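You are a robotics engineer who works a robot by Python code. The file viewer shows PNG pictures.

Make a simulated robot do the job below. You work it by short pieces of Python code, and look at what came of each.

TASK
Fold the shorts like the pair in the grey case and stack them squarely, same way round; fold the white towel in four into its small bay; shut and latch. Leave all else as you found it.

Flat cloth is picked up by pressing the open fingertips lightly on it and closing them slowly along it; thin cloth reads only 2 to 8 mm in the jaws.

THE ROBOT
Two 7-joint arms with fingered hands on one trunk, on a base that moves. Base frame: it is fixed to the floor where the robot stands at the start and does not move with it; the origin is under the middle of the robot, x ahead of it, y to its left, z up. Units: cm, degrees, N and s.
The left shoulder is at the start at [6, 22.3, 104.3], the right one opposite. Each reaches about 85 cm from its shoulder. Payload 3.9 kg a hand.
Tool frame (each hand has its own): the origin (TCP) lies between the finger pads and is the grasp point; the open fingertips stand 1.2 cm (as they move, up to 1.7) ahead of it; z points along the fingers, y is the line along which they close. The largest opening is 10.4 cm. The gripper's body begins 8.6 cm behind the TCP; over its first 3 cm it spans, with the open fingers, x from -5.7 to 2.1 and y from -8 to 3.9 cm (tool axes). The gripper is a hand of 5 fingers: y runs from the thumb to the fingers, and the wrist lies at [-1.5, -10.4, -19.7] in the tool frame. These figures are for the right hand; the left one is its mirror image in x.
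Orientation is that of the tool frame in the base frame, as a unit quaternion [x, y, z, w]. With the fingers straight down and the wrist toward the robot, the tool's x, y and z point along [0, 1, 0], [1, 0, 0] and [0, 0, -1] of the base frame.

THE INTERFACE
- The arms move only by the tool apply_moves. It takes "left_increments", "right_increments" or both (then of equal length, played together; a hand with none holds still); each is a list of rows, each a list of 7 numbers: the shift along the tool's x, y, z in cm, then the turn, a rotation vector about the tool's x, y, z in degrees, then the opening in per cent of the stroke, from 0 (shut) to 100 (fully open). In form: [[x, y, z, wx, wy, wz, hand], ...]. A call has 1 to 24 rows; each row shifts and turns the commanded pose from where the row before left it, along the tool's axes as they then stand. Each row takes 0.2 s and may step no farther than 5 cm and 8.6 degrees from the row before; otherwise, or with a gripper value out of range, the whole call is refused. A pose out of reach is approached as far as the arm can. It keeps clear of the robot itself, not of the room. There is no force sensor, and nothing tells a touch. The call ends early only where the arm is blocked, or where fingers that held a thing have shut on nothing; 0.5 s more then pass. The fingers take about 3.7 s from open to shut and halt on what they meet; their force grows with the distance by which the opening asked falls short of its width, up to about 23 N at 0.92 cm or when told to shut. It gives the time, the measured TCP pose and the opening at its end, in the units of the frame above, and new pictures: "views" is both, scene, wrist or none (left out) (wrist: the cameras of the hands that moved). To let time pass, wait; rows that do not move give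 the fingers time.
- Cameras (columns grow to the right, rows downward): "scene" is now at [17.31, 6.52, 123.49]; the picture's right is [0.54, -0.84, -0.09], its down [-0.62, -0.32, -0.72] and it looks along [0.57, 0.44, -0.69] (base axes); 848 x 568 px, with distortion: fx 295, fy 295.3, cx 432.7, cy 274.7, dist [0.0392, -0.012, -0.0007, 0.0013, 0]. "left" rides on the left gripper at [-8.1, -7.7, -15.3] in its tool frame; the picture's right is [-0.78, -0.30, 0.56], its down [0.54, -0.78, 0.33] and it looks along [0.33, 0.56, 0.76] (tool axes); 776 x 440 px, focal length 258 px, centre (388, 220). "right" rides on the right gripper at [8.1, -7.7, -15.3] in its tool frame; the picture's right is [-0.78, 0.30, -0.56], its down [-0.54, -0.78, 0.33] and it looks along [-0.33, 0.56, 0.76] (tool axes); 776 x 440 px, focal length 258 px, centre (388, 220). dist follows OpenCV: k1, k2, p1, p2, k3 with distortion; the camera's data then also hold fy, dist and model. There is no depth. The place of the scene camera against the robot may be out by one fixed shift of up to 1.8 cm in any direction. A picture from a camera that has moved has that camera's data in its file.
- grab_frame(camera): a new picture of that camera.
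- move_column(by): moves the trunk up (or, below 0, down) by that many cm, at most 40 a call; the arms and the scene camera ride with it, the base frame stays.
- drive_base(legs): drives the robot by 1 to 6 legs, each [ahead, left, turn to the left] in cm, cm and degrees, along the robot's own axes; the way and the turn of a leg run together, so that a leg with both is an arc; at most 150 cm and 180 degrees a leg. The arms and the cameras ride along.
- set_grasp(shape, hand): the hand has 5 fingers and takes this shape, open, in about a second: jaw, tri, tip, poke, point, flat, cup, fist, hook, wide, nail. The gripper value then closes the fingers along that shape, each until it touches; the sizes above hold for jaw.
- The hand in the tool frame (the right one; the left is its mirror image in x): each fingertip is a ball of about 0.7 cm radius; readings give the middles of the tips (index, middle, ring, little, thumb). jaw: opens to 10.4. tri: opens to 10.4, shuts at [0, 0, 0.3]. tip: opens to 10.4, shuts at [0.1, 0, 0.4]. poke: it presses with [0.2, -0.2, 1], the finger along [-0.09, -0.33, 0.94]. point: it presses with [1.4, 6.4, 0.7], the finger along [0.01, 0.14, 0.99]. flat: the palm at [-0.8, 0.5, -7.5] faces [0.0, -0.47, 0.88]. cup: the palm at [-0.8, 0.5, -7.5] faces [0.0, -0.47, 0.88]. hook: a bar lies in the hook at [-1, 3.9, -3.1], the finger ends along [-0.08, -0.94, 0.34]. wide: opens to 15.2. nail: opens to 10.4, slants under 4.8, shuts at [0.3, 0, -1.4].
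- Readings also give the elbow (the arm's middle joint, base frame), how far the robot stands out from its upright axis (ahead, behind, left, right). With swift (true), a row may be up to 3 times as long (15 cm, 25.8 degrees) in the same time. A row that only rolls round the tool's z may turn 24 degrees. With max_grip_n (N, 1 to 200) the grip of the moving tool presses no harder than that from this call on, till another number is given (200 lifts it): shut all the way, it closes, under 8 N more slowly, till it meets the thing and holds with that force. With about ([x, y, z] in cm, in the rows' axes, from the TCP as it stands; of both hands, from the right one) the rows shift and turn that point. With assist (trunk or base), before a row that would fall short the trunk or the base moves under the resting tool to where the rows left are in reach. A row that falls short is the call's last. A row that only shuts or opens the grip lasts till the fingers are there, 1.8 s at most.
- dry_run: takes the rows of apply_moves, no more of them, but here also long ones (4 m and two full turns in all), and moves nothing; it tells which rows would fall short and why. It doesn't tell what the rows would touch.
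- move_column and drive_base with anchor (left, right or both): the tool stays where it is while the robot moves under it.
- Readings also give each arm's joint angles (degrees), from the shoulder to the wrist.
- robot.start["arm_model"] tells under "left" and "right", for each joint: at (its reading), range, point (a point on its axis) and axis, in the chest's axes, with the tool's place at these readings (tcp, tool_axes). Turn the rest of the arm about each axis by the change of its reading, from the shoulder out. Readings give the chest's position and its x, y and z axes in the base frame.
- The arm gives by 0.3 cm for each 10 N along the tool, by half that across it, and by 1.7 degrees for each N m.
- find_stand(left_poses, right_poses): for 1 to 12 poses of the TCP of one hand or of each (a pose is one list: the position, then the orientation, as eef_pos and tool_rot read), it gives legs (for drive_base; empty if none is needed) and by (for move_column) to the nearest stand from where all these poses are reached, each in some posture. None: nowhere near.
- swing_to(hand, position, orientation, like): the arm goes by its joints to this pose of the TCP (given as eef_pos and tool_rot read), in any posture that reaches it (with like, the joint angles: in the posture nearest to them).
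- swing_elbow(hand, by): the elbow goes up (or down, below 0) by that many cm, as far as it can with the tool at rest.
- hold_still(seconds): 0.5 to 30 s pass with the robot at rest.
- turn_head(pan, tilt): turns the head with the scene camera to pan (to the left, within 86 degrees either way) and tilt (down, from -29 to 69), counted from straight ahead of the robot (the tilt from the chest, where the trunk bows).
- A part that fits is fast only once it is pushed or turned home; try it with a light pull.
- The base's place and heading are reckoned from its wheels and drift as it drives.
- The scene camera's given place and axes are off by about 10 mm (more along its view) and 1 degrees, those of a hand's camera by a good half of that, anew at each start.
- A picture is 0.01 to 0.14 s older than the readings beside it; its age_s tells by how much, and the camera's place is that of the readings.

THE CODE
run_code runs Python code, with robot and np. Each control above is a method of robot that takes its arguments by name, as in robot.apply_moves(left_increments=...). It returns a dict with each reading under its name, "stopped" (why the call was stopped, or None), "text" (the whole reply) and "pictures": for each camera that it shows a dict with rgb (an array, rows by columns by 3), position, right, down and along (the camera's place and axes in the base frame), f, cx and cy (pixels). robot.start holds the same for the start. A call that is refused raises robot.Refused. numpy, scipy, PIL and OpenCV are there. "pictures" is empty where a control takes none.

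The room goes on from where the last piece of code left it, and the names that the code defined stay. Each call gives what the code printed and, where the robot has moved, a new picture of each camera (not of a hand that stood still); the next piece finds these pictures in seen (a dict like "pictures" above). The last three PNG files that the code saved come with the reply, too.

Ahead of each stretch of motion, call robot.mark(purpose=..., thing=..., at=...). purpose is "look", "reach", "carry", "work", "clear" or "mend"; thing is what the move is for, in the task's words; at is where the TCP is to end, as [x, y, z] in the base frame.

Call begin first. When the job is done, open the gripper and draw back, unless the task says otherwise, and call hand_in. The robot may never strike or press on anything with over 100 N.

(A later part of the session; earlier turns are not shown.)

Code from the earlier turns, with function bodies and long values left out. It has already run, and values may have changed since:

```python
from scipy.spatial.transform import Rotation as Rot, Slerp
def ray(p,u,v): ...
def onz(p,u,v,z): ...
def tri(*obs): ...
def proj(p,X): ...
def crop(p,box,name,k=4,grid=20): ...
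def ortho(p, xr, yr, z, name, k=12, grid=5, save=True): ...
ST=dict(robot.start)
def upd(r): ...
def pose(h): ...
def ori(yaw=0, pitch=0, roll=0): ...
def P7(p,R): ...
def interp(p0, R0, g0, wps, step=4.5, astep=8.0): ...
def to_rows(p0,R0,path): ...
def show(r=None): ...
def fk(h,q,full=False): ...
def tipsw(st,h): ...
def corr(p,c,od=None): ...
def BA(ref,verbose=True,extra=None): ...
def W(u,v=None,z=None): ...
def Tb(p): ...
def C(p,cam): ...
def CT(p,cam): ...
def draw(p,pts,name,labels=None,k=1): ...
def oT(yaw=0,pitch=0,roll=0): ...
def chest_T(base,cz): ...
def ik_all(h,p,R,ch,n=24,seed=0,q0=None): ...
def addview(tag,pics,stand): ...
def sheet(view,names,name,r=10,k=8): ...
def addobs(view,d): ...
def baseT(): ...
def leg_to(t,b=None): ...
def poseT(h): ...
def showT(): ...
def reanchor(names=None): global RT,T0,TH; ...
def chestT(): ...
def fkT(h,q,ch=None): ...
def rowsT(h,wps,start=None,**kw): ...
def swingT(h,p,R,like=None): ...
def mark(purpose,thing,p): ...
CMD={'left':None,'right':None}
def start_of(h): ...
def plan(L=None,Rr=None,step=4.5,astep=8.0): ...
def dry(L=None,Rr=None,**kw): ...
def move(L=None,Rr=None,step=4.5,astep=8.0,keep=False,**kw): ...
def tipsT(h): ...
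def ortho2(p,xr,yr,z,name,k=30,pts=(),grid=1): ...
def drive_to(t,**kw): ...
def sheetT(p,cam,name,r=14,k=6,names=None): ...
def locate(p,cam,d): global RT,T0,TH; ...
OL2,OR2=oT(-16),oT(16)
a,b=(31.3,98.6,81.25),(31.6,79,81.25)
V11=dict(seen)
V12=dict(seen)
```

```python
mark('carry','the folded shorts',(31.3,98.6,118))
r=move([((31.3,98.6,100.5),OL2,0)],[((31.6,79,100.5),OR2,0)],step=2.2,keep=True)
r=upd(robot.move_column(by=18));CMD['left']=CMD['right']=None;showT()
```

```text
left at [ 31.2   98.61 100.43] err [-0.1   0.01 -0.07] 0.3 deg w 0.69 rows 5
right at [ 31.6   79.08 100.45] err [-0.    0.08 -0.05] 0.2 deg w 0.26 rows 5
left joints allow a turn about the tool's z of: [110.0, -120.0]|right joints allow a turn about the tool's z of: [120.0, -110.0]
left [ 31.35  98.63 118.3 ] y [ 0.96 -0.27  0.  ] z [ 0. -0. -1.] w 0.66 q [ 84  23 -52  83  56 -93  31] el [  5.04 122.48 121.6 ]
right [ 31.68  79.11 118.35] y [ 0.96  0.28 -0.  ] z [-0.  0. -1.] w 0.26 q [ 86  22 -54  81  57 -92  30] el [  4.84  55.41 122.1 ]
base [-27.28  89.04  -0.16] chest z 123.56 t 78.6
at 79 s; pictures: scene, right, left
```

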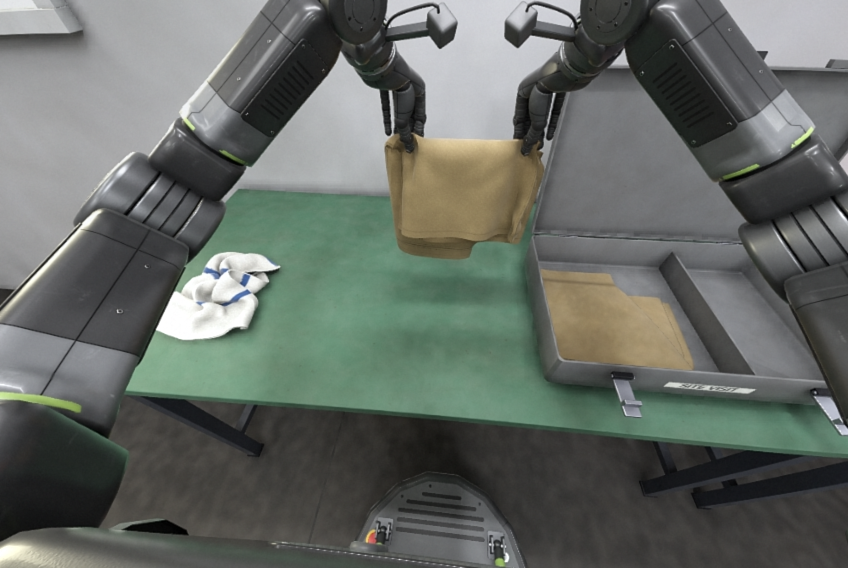

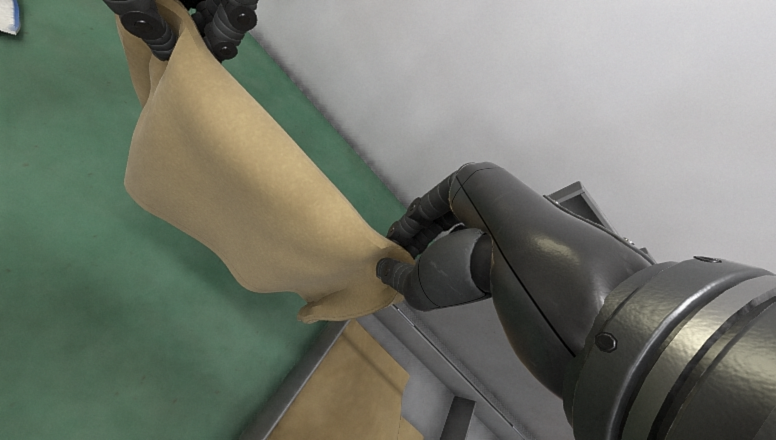

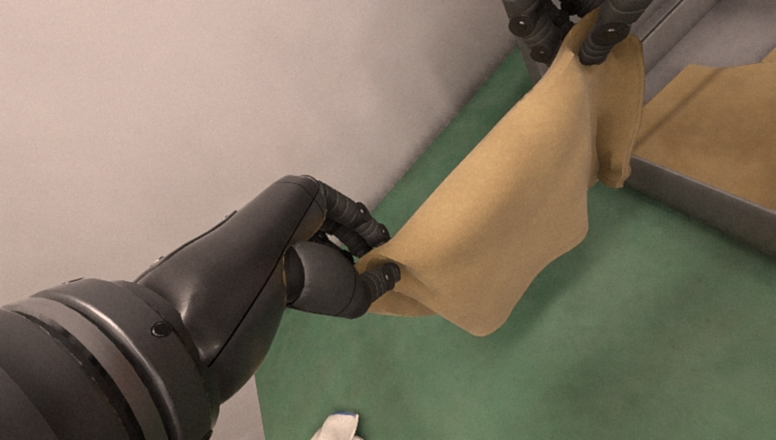

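```python
V13=dict(seen)
crop(V13['scene'],(370,110,570,280),'a.png',6)
cs,cr,cl=CT(V13['scene'],'scene'),CT(V13['right'],'right'),CT(V13['left'],'left')
def onu(p,a,b,u):
    o,d=ray(p,a,b);return o+d*(u-o[0])/d[0]
for n,uv in dict(waistL=(400,251),waistM=(440,257),waistR=(470,257),hemL=(403,236),hemM=(440,237),hemR=(519,243),creaseTop=(386,143),rightTop=(544,165)).items(): print(n,onu(cs,*uv,31.5),onu(cs,*uv,29))
print(tri((cs,519,243),(cr,305,321),(cl,618,187)),tri((cs,403,236),(cr,125,185),(cl,484,335)))
```

```text
waistL [ 31.5  102.24  92.8 ] [ 29.   101.63  95.2 ]
waistM [31.5  92.66 91.6 ] [29.   92.53 94.06]
waistR [31.5  85.56 92.18] [29.   85.78 94.61]
hemL [ 31.5  101.15  97.53] [ 29.  100.6  99.7]
hemM [31.5  92.77 97.84] [29.   92.64 99.99]
hemR [31.5  75.29 97.33] [29.   76.02 99.5 ]
creaseTop [ 31.5  102.5  118.31] [ 29.   101.89 119.44]
rightTop [ 31.5   74.95 115.42] [ 29.   75.7 116.7]
(array([28.92, 76.85, 99.24]), array([0.87, 0.23, 0.7 ])) (array([ 26.27,  99.8 , 102.05]), array([0.2 , 0.1 , 0.27]))
at 79 s; pictures: a.png
```

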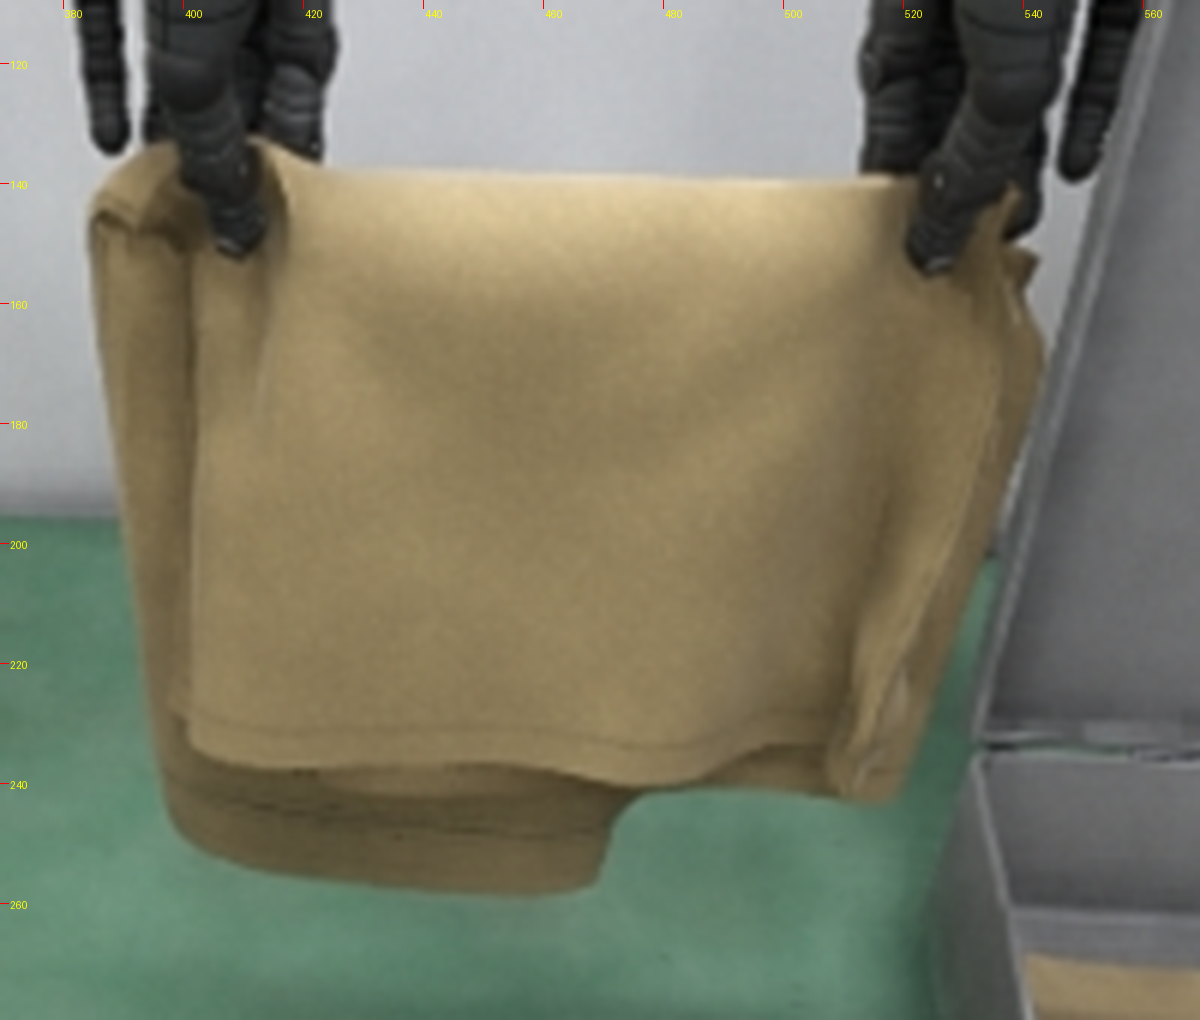

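```python
mark('carry','the folded shorts',(17,61.6,86))
b=baseT();r=drive_to((b[0],b[1]-37.5,b[2]))
sheetT(r['pictures']['scene'],'scene','a.png')
```

```text
left [ 31.07  61.27 118.45] y [ 0.96 -0.27  0.  ] z [ 0. -0. -1.] w 0.66 q [ 85  23 -52  83  56 -93  32] el [  4.84  85.18 121.7 ]
right [ 31.49  41.75 118.46] y [ 0.96  0.28 -0.  ] z [-0.  0. -1.] w 0.26 q [ 86  22 -54  81  57 -92  30] el [  4.74  18.11 122.2 ]
base [-27.    51.93   0.04] chest z 123.56 t 82.3
at 83 s; pictures: scene, right, left, a.png
```

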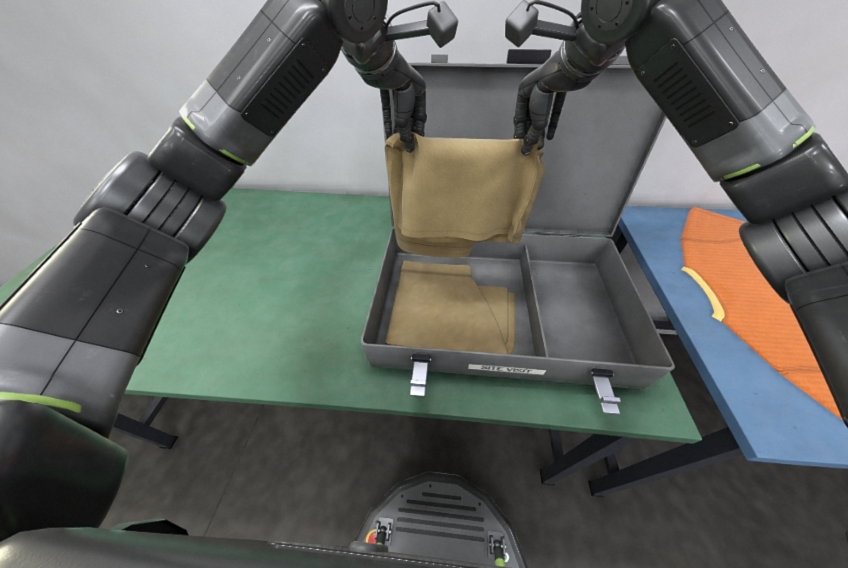

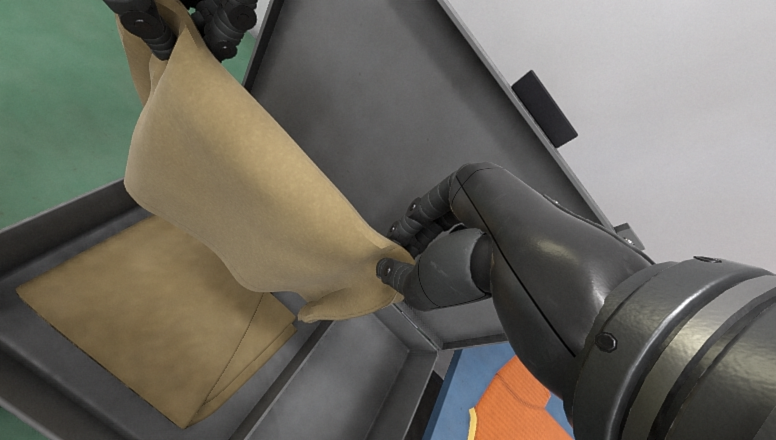

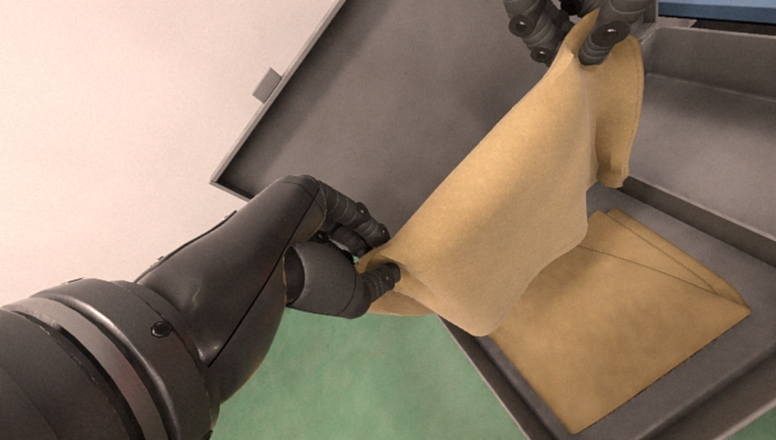

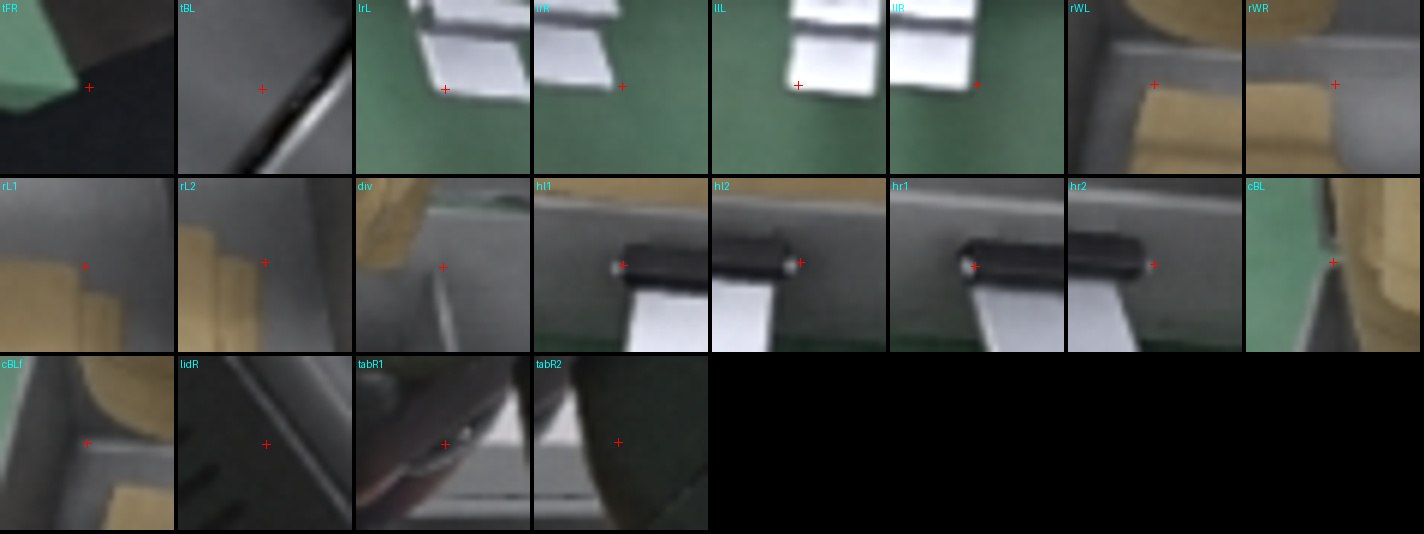

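```python
V14=dict(seen)
locate(V14['scene'],'scene',dict(tFR=(-1.7,0),lrL=(-1.7,.7),lrR=(-1.2,.3),llL=(-1.7,.8),llR=(-1.3,.8),rWL=(-1.2,.5),rWR=(-.7,0),rL1=(-1,-.5),rL2=(-1.2,-.7),div=(-.8,0),hl1=(-1,.3),hl2=(-1.5,.5),hr1=(-1.2,-.2),hr2=(-1,0)))
showT()
cs,cr,cl=CT(V14['scene'],'scene'),CT(V14['right'],'right'),CT(V14['left'],'left')
print('ref near-left',tri((cs,386,343),(cr,16,291),(cl,571,435)),'near-right',tri((cr,183,428),(cl,750,312)))
ortho(cs,(0,50),(5,75),81.6,'a.png',k=18)
def lay(u,z,pt=0,g=0,n=None): return ((u,61.6,z),oT(-16,0) if pt==0 else Rot.from_euler('y',-pt,degrees=True)*OL2,g,n),((u+.3,42.0,z),Rot.from_euler('y',-pt,degrees=True)*OR2,g,n)
seq=[lay(38.5,112),lay(38.5,107.5),lay(28,97.5,8),lay(17.5,87.5,18)]
dry([s[0] for s in seq],[s[1] for s in seq]);print(seq[-1][0][1].apply([0,0,1]))
```

```text
shift [-0.1   0.25  0.09] rms 0.31389997387653573
left [ 31.18  60.98 118.45] y [ 0.96 -0.27  0.  ] z [ 0. -0. -1.] w 0.66 q [ 85  23 -52  83  56 -93  32] el [  4.98  84.94 121.7 ]
right [ 31.57  41.47 118.46] y [ 0.96  0.28 -0.  ] z [-0.  0. -1.] w 0.26 q [ 86  22 -54  81  57 -92  30] el [  4.78  17.86 122.2 ]
base [-26.9   51.73  -0.05] chest z 123.56 t 82.3
ref near-left (array([13.01, 65.98, 81.77]), array([0.09, 0.06, 0.15])) near-right (array([12.49, 39.29, 82.44]), array([0.08, 0.08]))
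12 rows: every row is in reach
[ 0.31  0.   -0.95]
at 84 s; pictures: scene, a.png
```

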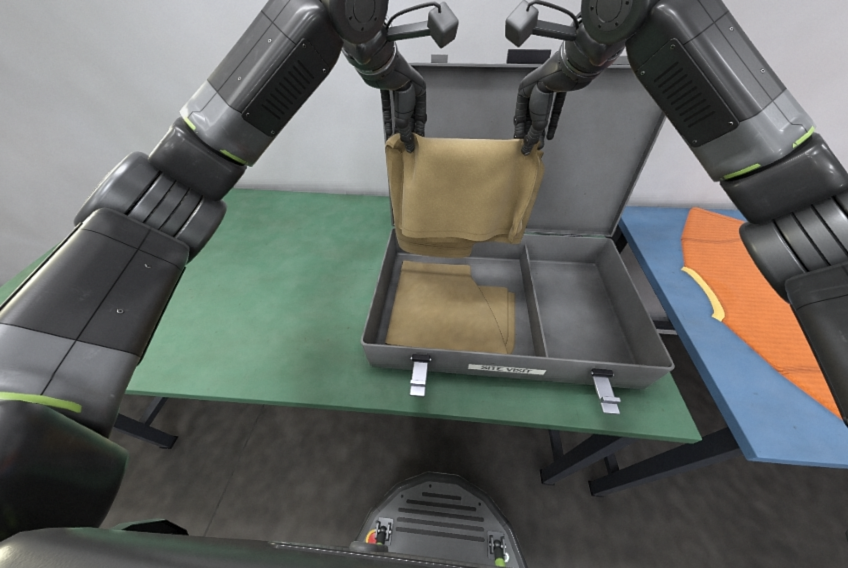

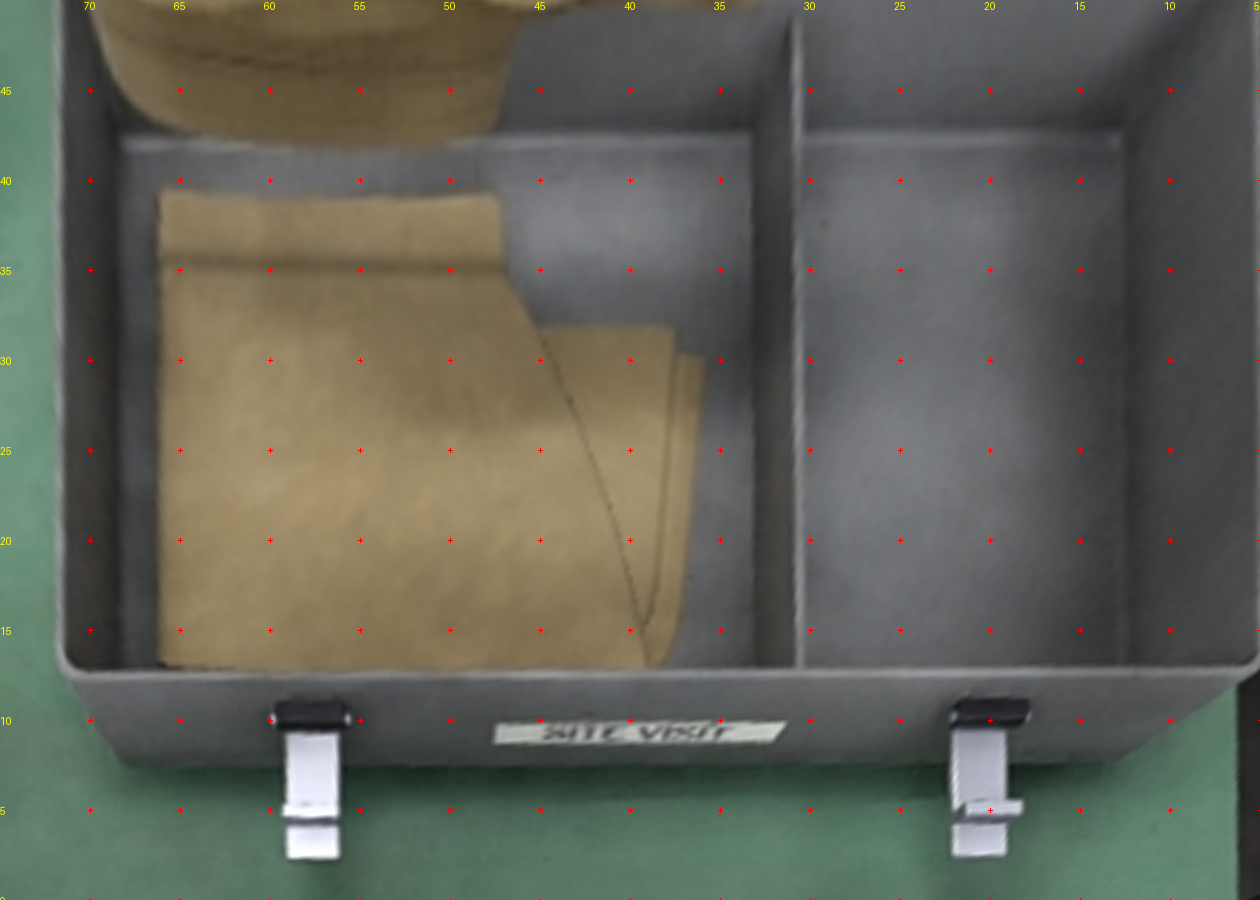

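```python
def lay(u,z,pt,g=0,n=None,yw=9,dv=0,sp=0):
    Rp=Rot.from_euler('y',-pt,degrees=True)
    return ((u,61.6+dv+sp,z),Rp*oT(-yw),g,n),((u+.2,42.0+dv-sp,z),Rp*oT(yw),g,n)
def mv2(seq,**kw): return move([s[0] for s in seq],[s[1] for s in seq],keep=True,**kw)
r=mv2([lay(34,111,20)],step=1.5,astep=3.5)
```

```text
left at [ 34.01  61.65 110.98] err [ 0.01  0.05 -0.02] 0.2 deg w 0.63 rows 7
right at [ 34.16  42.14 110.92] err [-0.04  0.14 -0.08] 0.2 deg w 0.26 rows 7
left joints allow a turn about the tool's z of: [140.0, -140.0]|right joints allow a turn about the tool's z of: [140.0, -130.0]
at 86 s; pictures: scene, right, left
```

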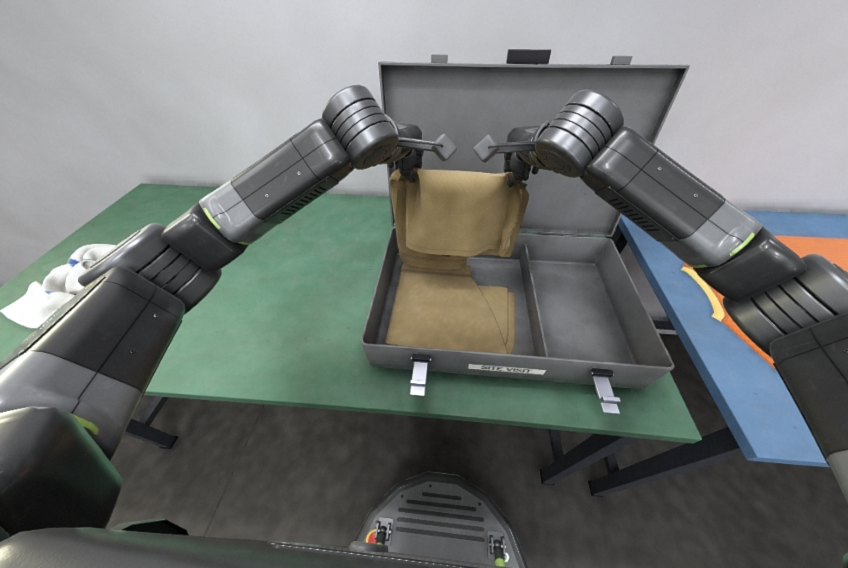

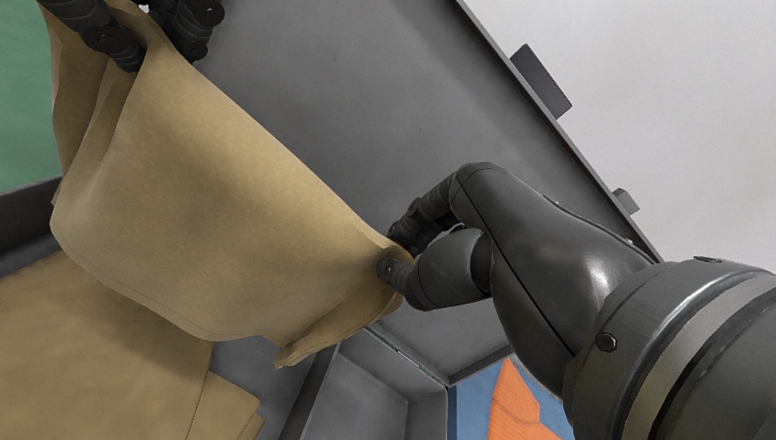

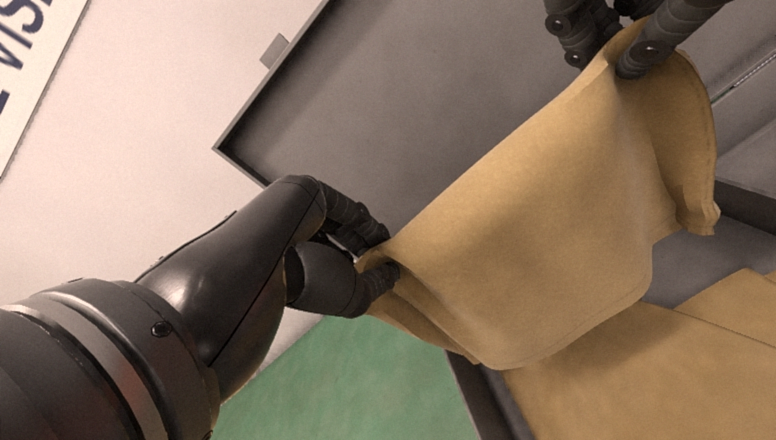

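```python
V15=dict(seen)
crop(V15['scene'],(380,160,550,300),'a.png',7);crop(V15['right'],(20,130,380,400),'b.png',4);crop(V15['left'],(400,150,760,400),'c.png',4)
cs,cr,cl=CT(V15['scene'],'scene'),CT(V15['right'],'right'),CT(V15['left'],'left')
print('hem R top',tri((cs,508,256),(cr,277,368),(cl,712,235)))
print('hem L',tri((cs,407,247),(cr,52,225),(cl,492,368)))
print('hem wave',tri((cs,478,255),(cr,205,341),(cl,650,290)))
print('waist',onz(cs,440,274,85.5),onz(cs,440,274,86.5),onz(cs,403,266,86.5))
```

```text
hem R top (array([32.15, 40.07, 92.11]), array([0.95, 0.54, 0.42]))
hem L (array([31.43, 62.92, 94.19]), array([0.06, 0.06, 0.03]))
hem wave (array([30.04, 47.42, 94.33]), array([0.97, 0.69, 0.29]))
waist [31.47 55.06 85.5 ] [30.57 55.01 86.5 ] [32.53 64.67 86.5 ]
at 86 s; pictures: a.png, b.png, c.png
```

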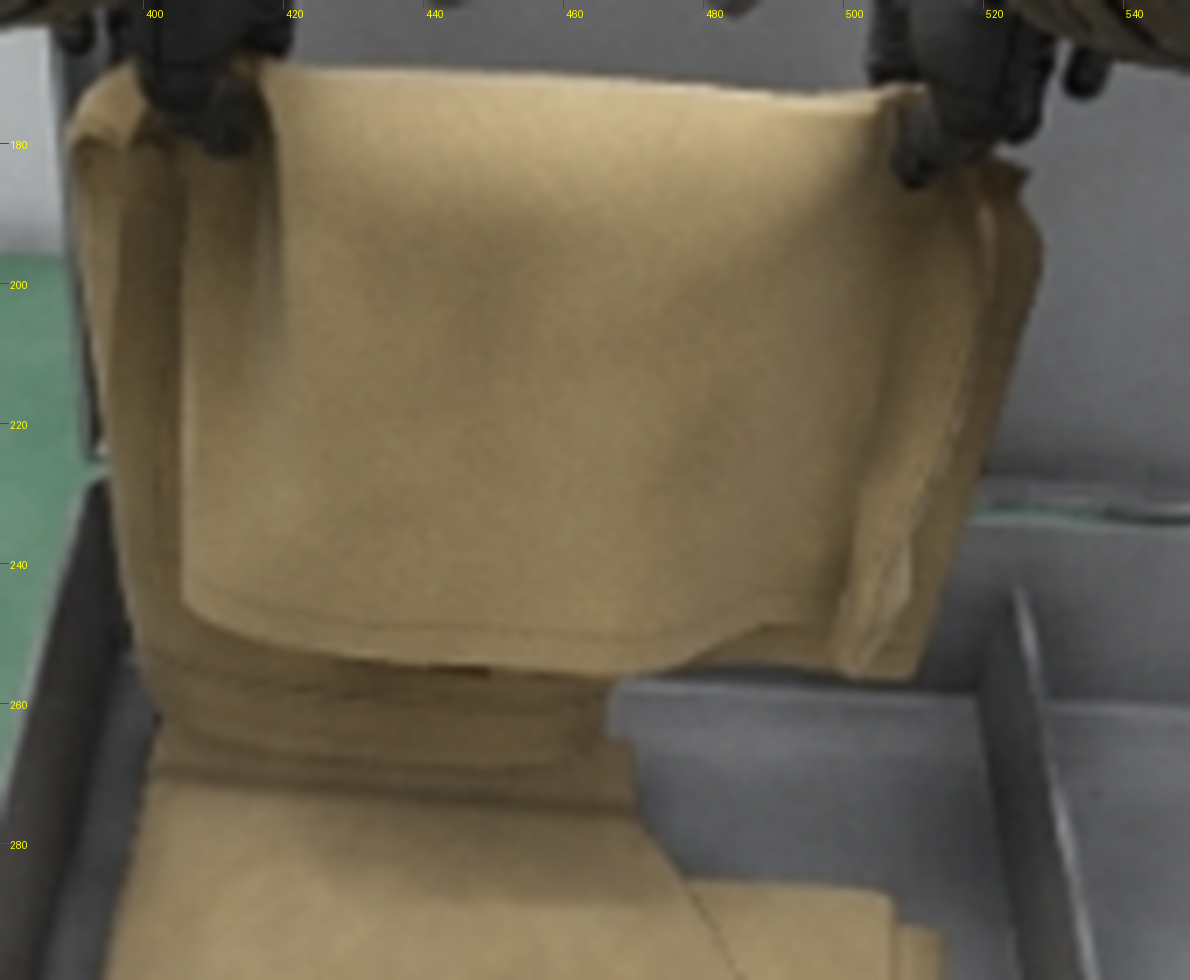

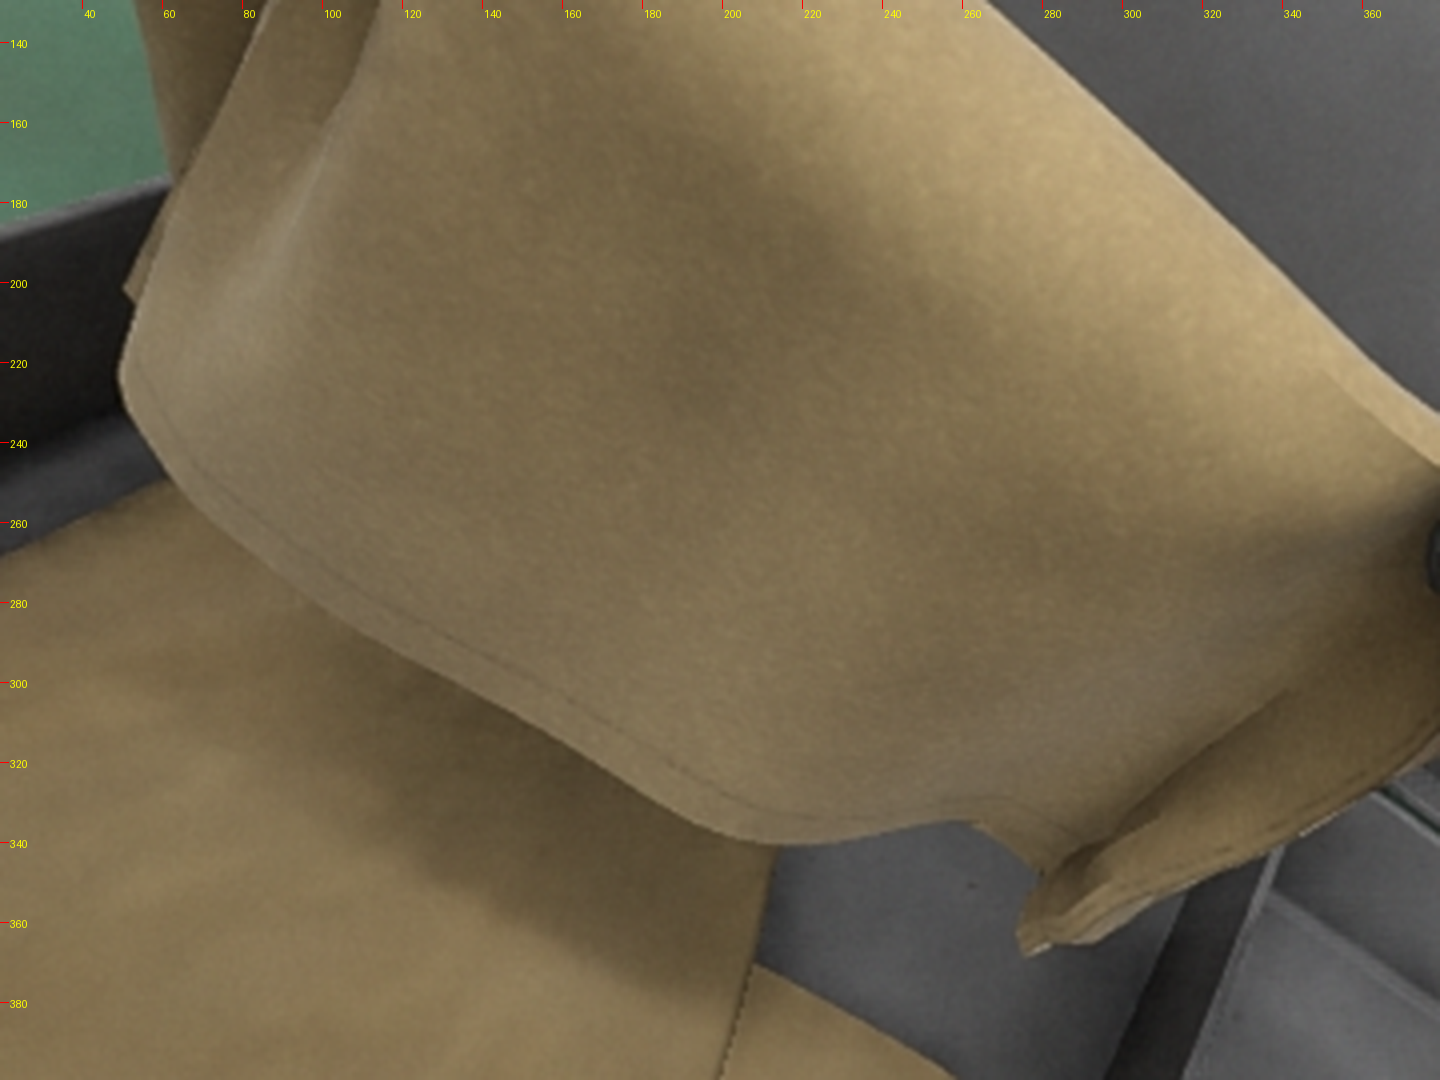

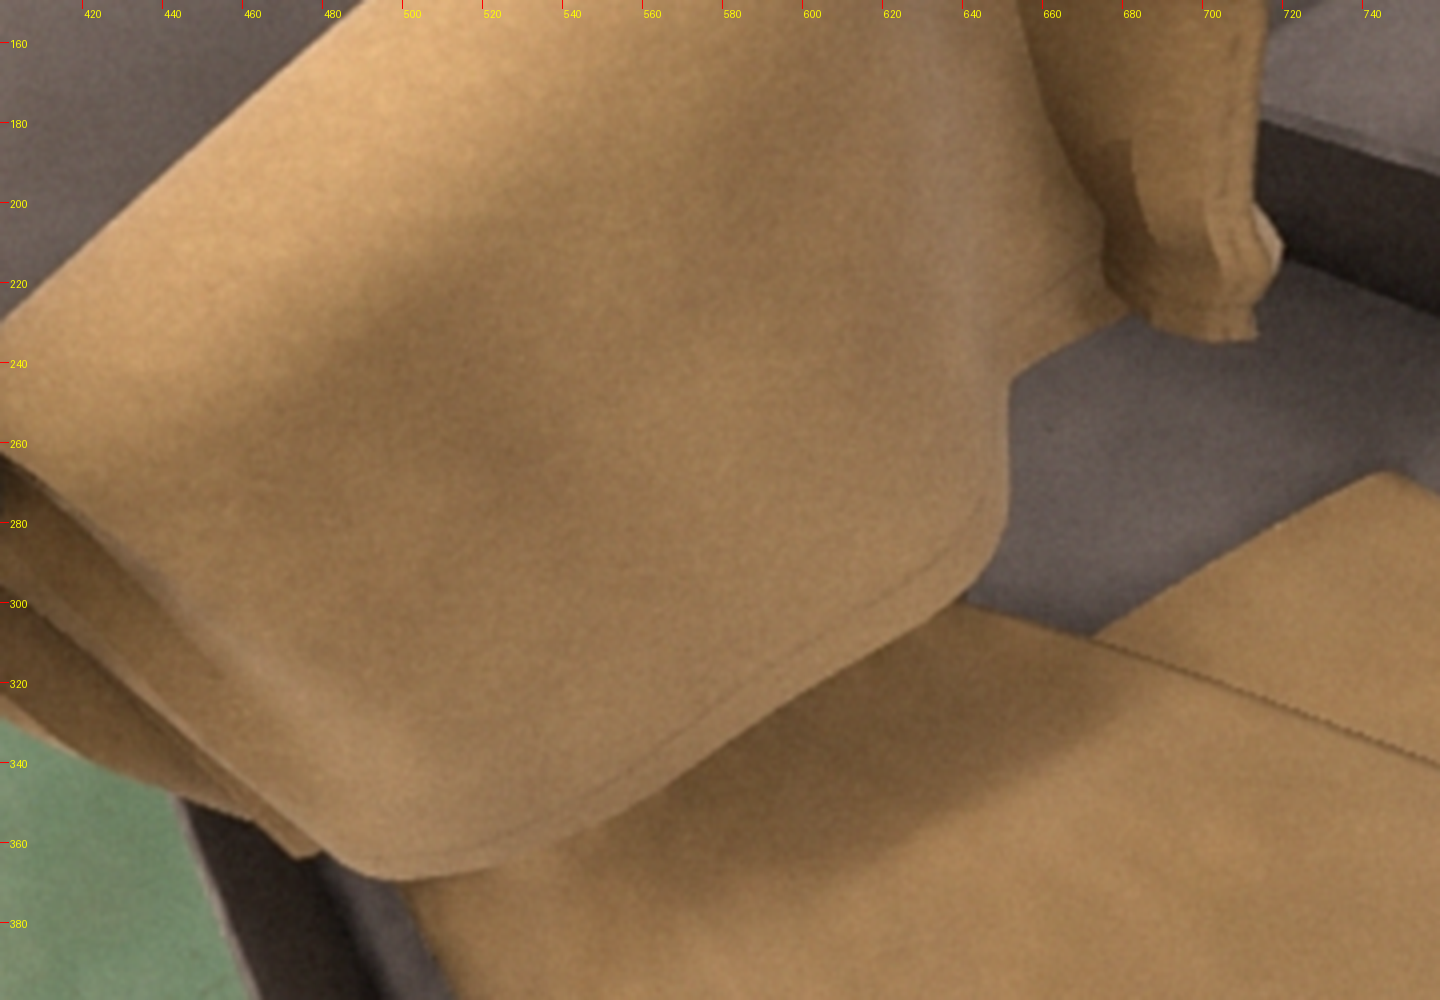

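```python
seq=[lay(40.5,109.5,33),lay(41.5,107.3,35)]
dry([s[0] for s in seq],[s[1] for s in seq])
r=mv2(seq,step=1.5,astep=3.5)
```

```text
3 rows: every row is in reach
left at [ 41.45  61.63 107.22] err [-0.05  0.03 -0.08] 0.1 deg w 0.63 rows 7
right at [ 41.68  42.19 107.27] err [-0.02  0.19 -0.03] 0.3 deg w 0.26 rows 7
left joints allow a turn about the tool's z of: [120.0, -130.0]|right joints allow a turn about the tool's z of: [120.0, -50.0]
at 89 s; pictures: scene, right, left
```

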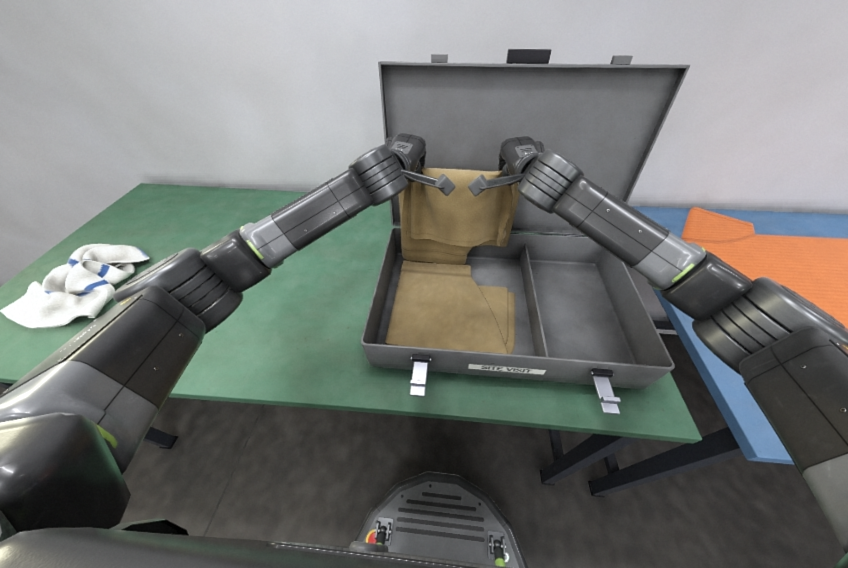

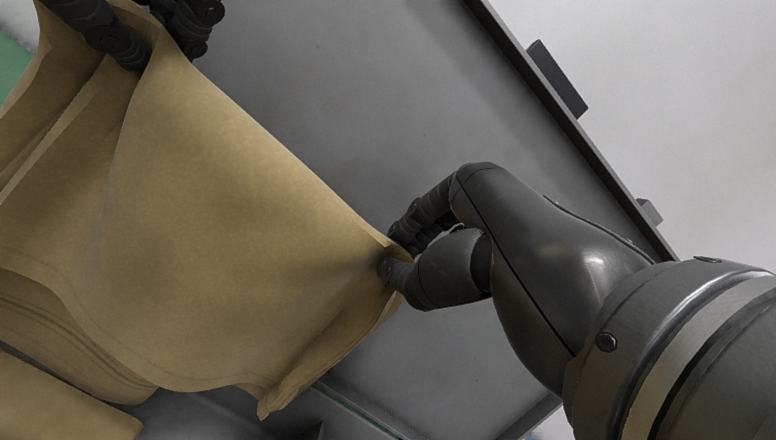

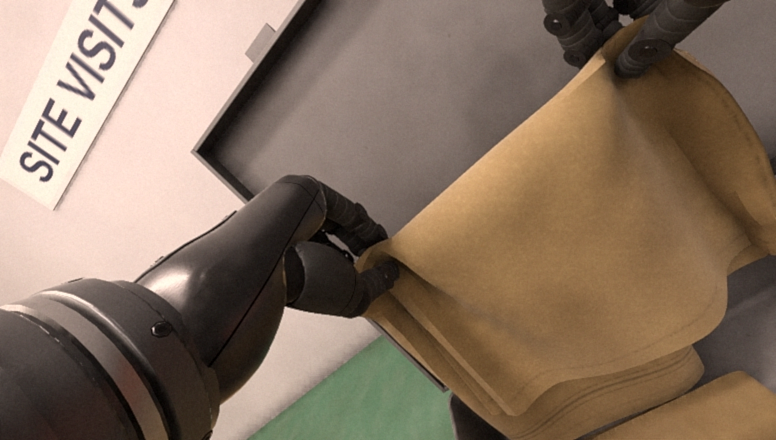

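```python
V16=dict(seen);cs,cr,cl=CT(V16['scene'],'scene'),CT(V16['right'],'right'),CT(V16['left'],'left')
print('hem L',tri((cs,414,238),(cl,512,414)),'wave',tri((cs,466,246),(cr,170,389),(cl,700,338)),'hem R',tri((cs,504,247),(cr,262,420)),'waist R',tri((cs,463,263),(cr,132,404),(cl,690,388)))
mark('work','lay the folded shorts on the pair in the case',(17.5,61.6,87.5))
r=mv2([lay(39,105.5,35),lay(34.3,100.6,35)],step=1.5,astep=3.5)
```

```text
hem L (array([38.44, 62.51, 91.07]), array([0.18, 0.18])) wave (array([38.16, 48.33, 89.37]), array([0.52, 0.63, 0.16])) hem R (array([40.61, 39.  , 87.43]), array([0.38, 0.38])) waist R (array([40.09, 49.55, 80.89]), array([0.56, 0.49, 1.05]))
left at [ 34.2   61.63 100.6 ] err [-0.1   0.03  0.  ] 0.2 deg w 0.63 rows 8
right at [ 34.44  42.15 100.67] err [-0.06  0.15  0.07] 0.2 deg w 0.26 rows 8
left joints allow a turn about the tool's z of: [60.0, -150.0]|right joints allow a turn about the tool's z of: [170.0, -60.0]
at 92 s; pictures: scene, right, left
```

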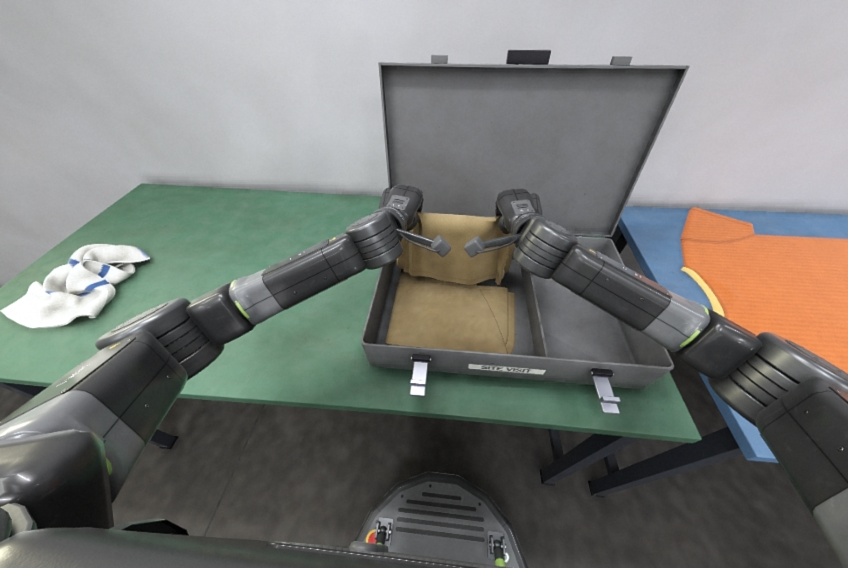

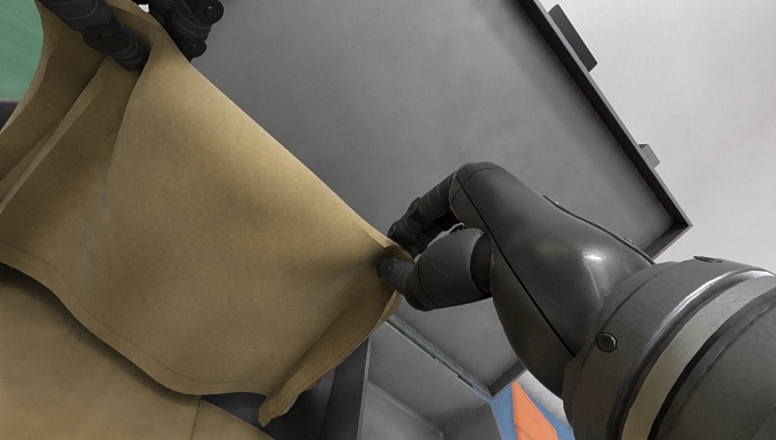

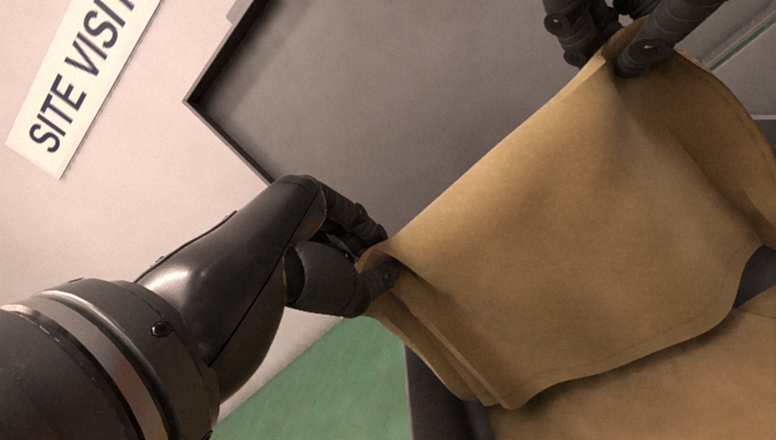

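```python
r=mv2([lay(30.6,99.3,35),lay(25.8,94.9,31)],step=1.4,astep=3.5)
```

```text
left at [25.77 61.64 94.92] err [-0.03  0.04  0.02] 0.2 deg w 0.63 rows 8
right at [25.97 42.13 94.92] err [-0.03  0.13  0.02] 0.3 deg w 0.26 rows 8
left joints allow a turn about the tool's z of: [70.0, -100.0]|right joints allow a turn about the tool's z of: [100.0, -70.0]
at 95 s; pictures: scene, right, left
```

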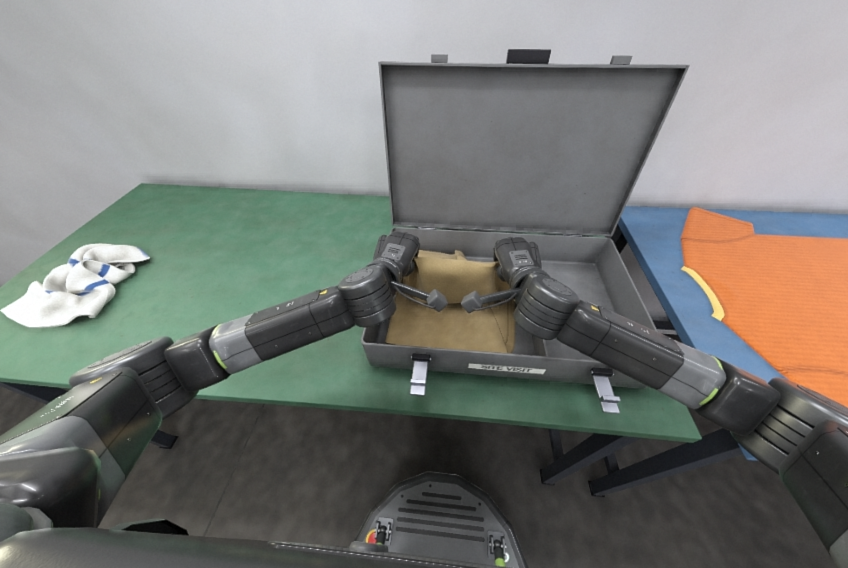

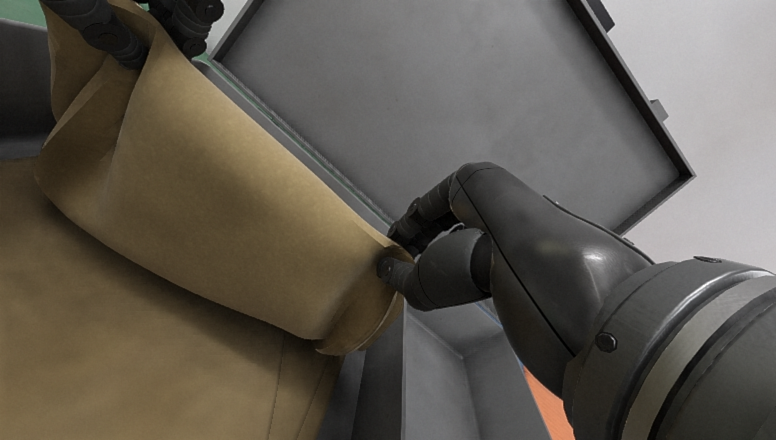

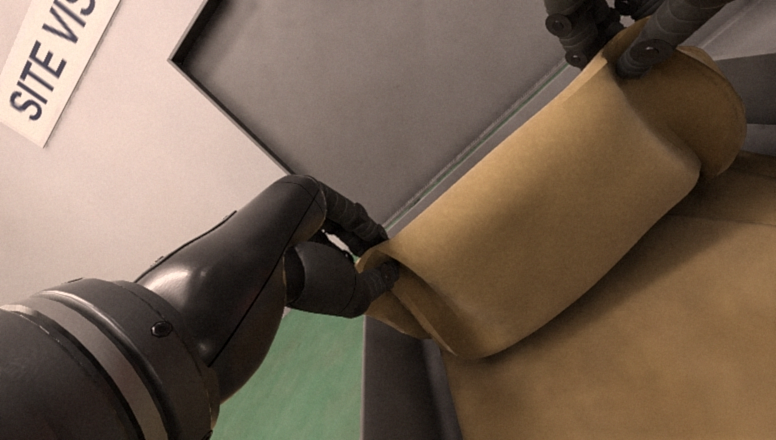

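```python
V17=dict(seen);cs=CT(V17['scene'],'scene')
crop(V17['scene'],(370,220,560,370),'a.png',7)
for z in(82.5,84,86): print(z,onz(cs,435,253,z))
```

```text
82.5 [42.05 57.18 82.5 ]
84 [40.49 57.06 84.  ]
86 [38.4  56.91 86.  ]
at 95 s; pictures: a.png
```

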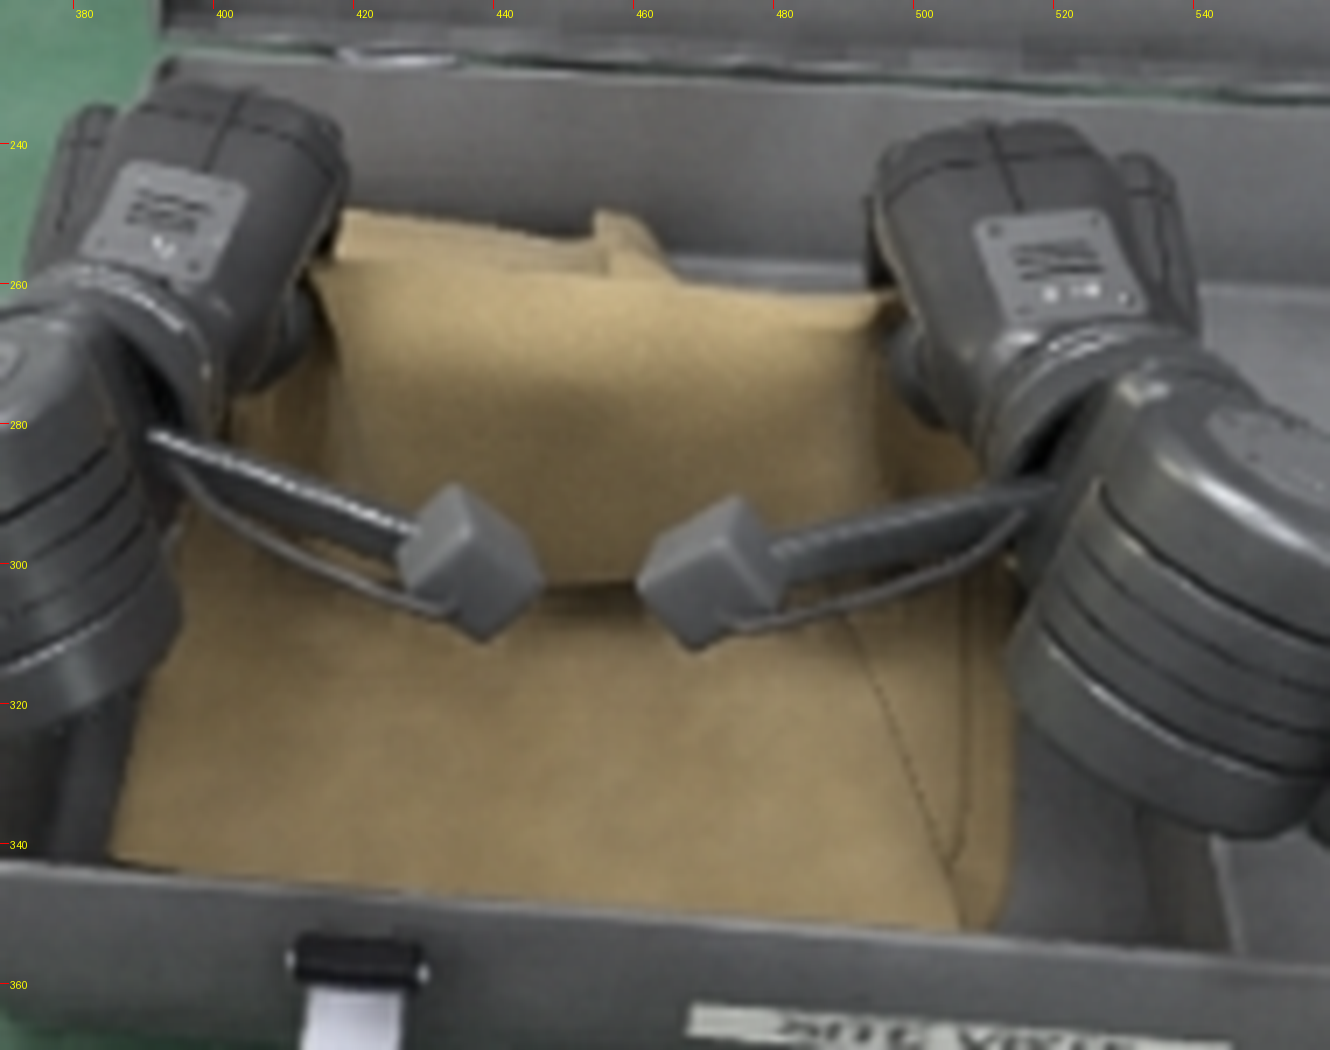

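```python
seq=[lay(20.3,91,20),lay(15.6,87.2,10)]
dry([s[0] for s in seq],[s[1] for s in seq])
r=mv2(seq,step=1.4,astep=3.5);showT()
```

```text
4 rows: every row is in reach
left at [15.64 61.63 87.21] err [0.04 0.03 0.01] 0.3 deg w 0.63 rows 10
right at [15.79 42.14 87.25] err [-0.01  0.14  0.05] 0.5 deg w 0.26 rows 10
left joints allow a turn about the tool's z of: [250.0, -80.0]|right joints allow a turn about the tool's z of: [70.0, -240.0]
left [15.64 61.63 87.21] y [ 0.97 -0.16  0.18] z [ 0.18 -0.   -0.98] w 0.63 q [ 36  39 -66 121   6 -76  64] el [ -9.35  92.75 102.5 ]
right [15.79 42.14 87.25] y [0.97 0.16 0.18] z [ 0.18 -0.   -0.98] w 0.26 q [ 38  36 -68 119   6 -77  64] el [ -8.76  10.9  102.3 ]
base [-26.89  51.73   0.05] chest z 123.57 t 97.3
at 97 s; pictures: scene, right, left
```

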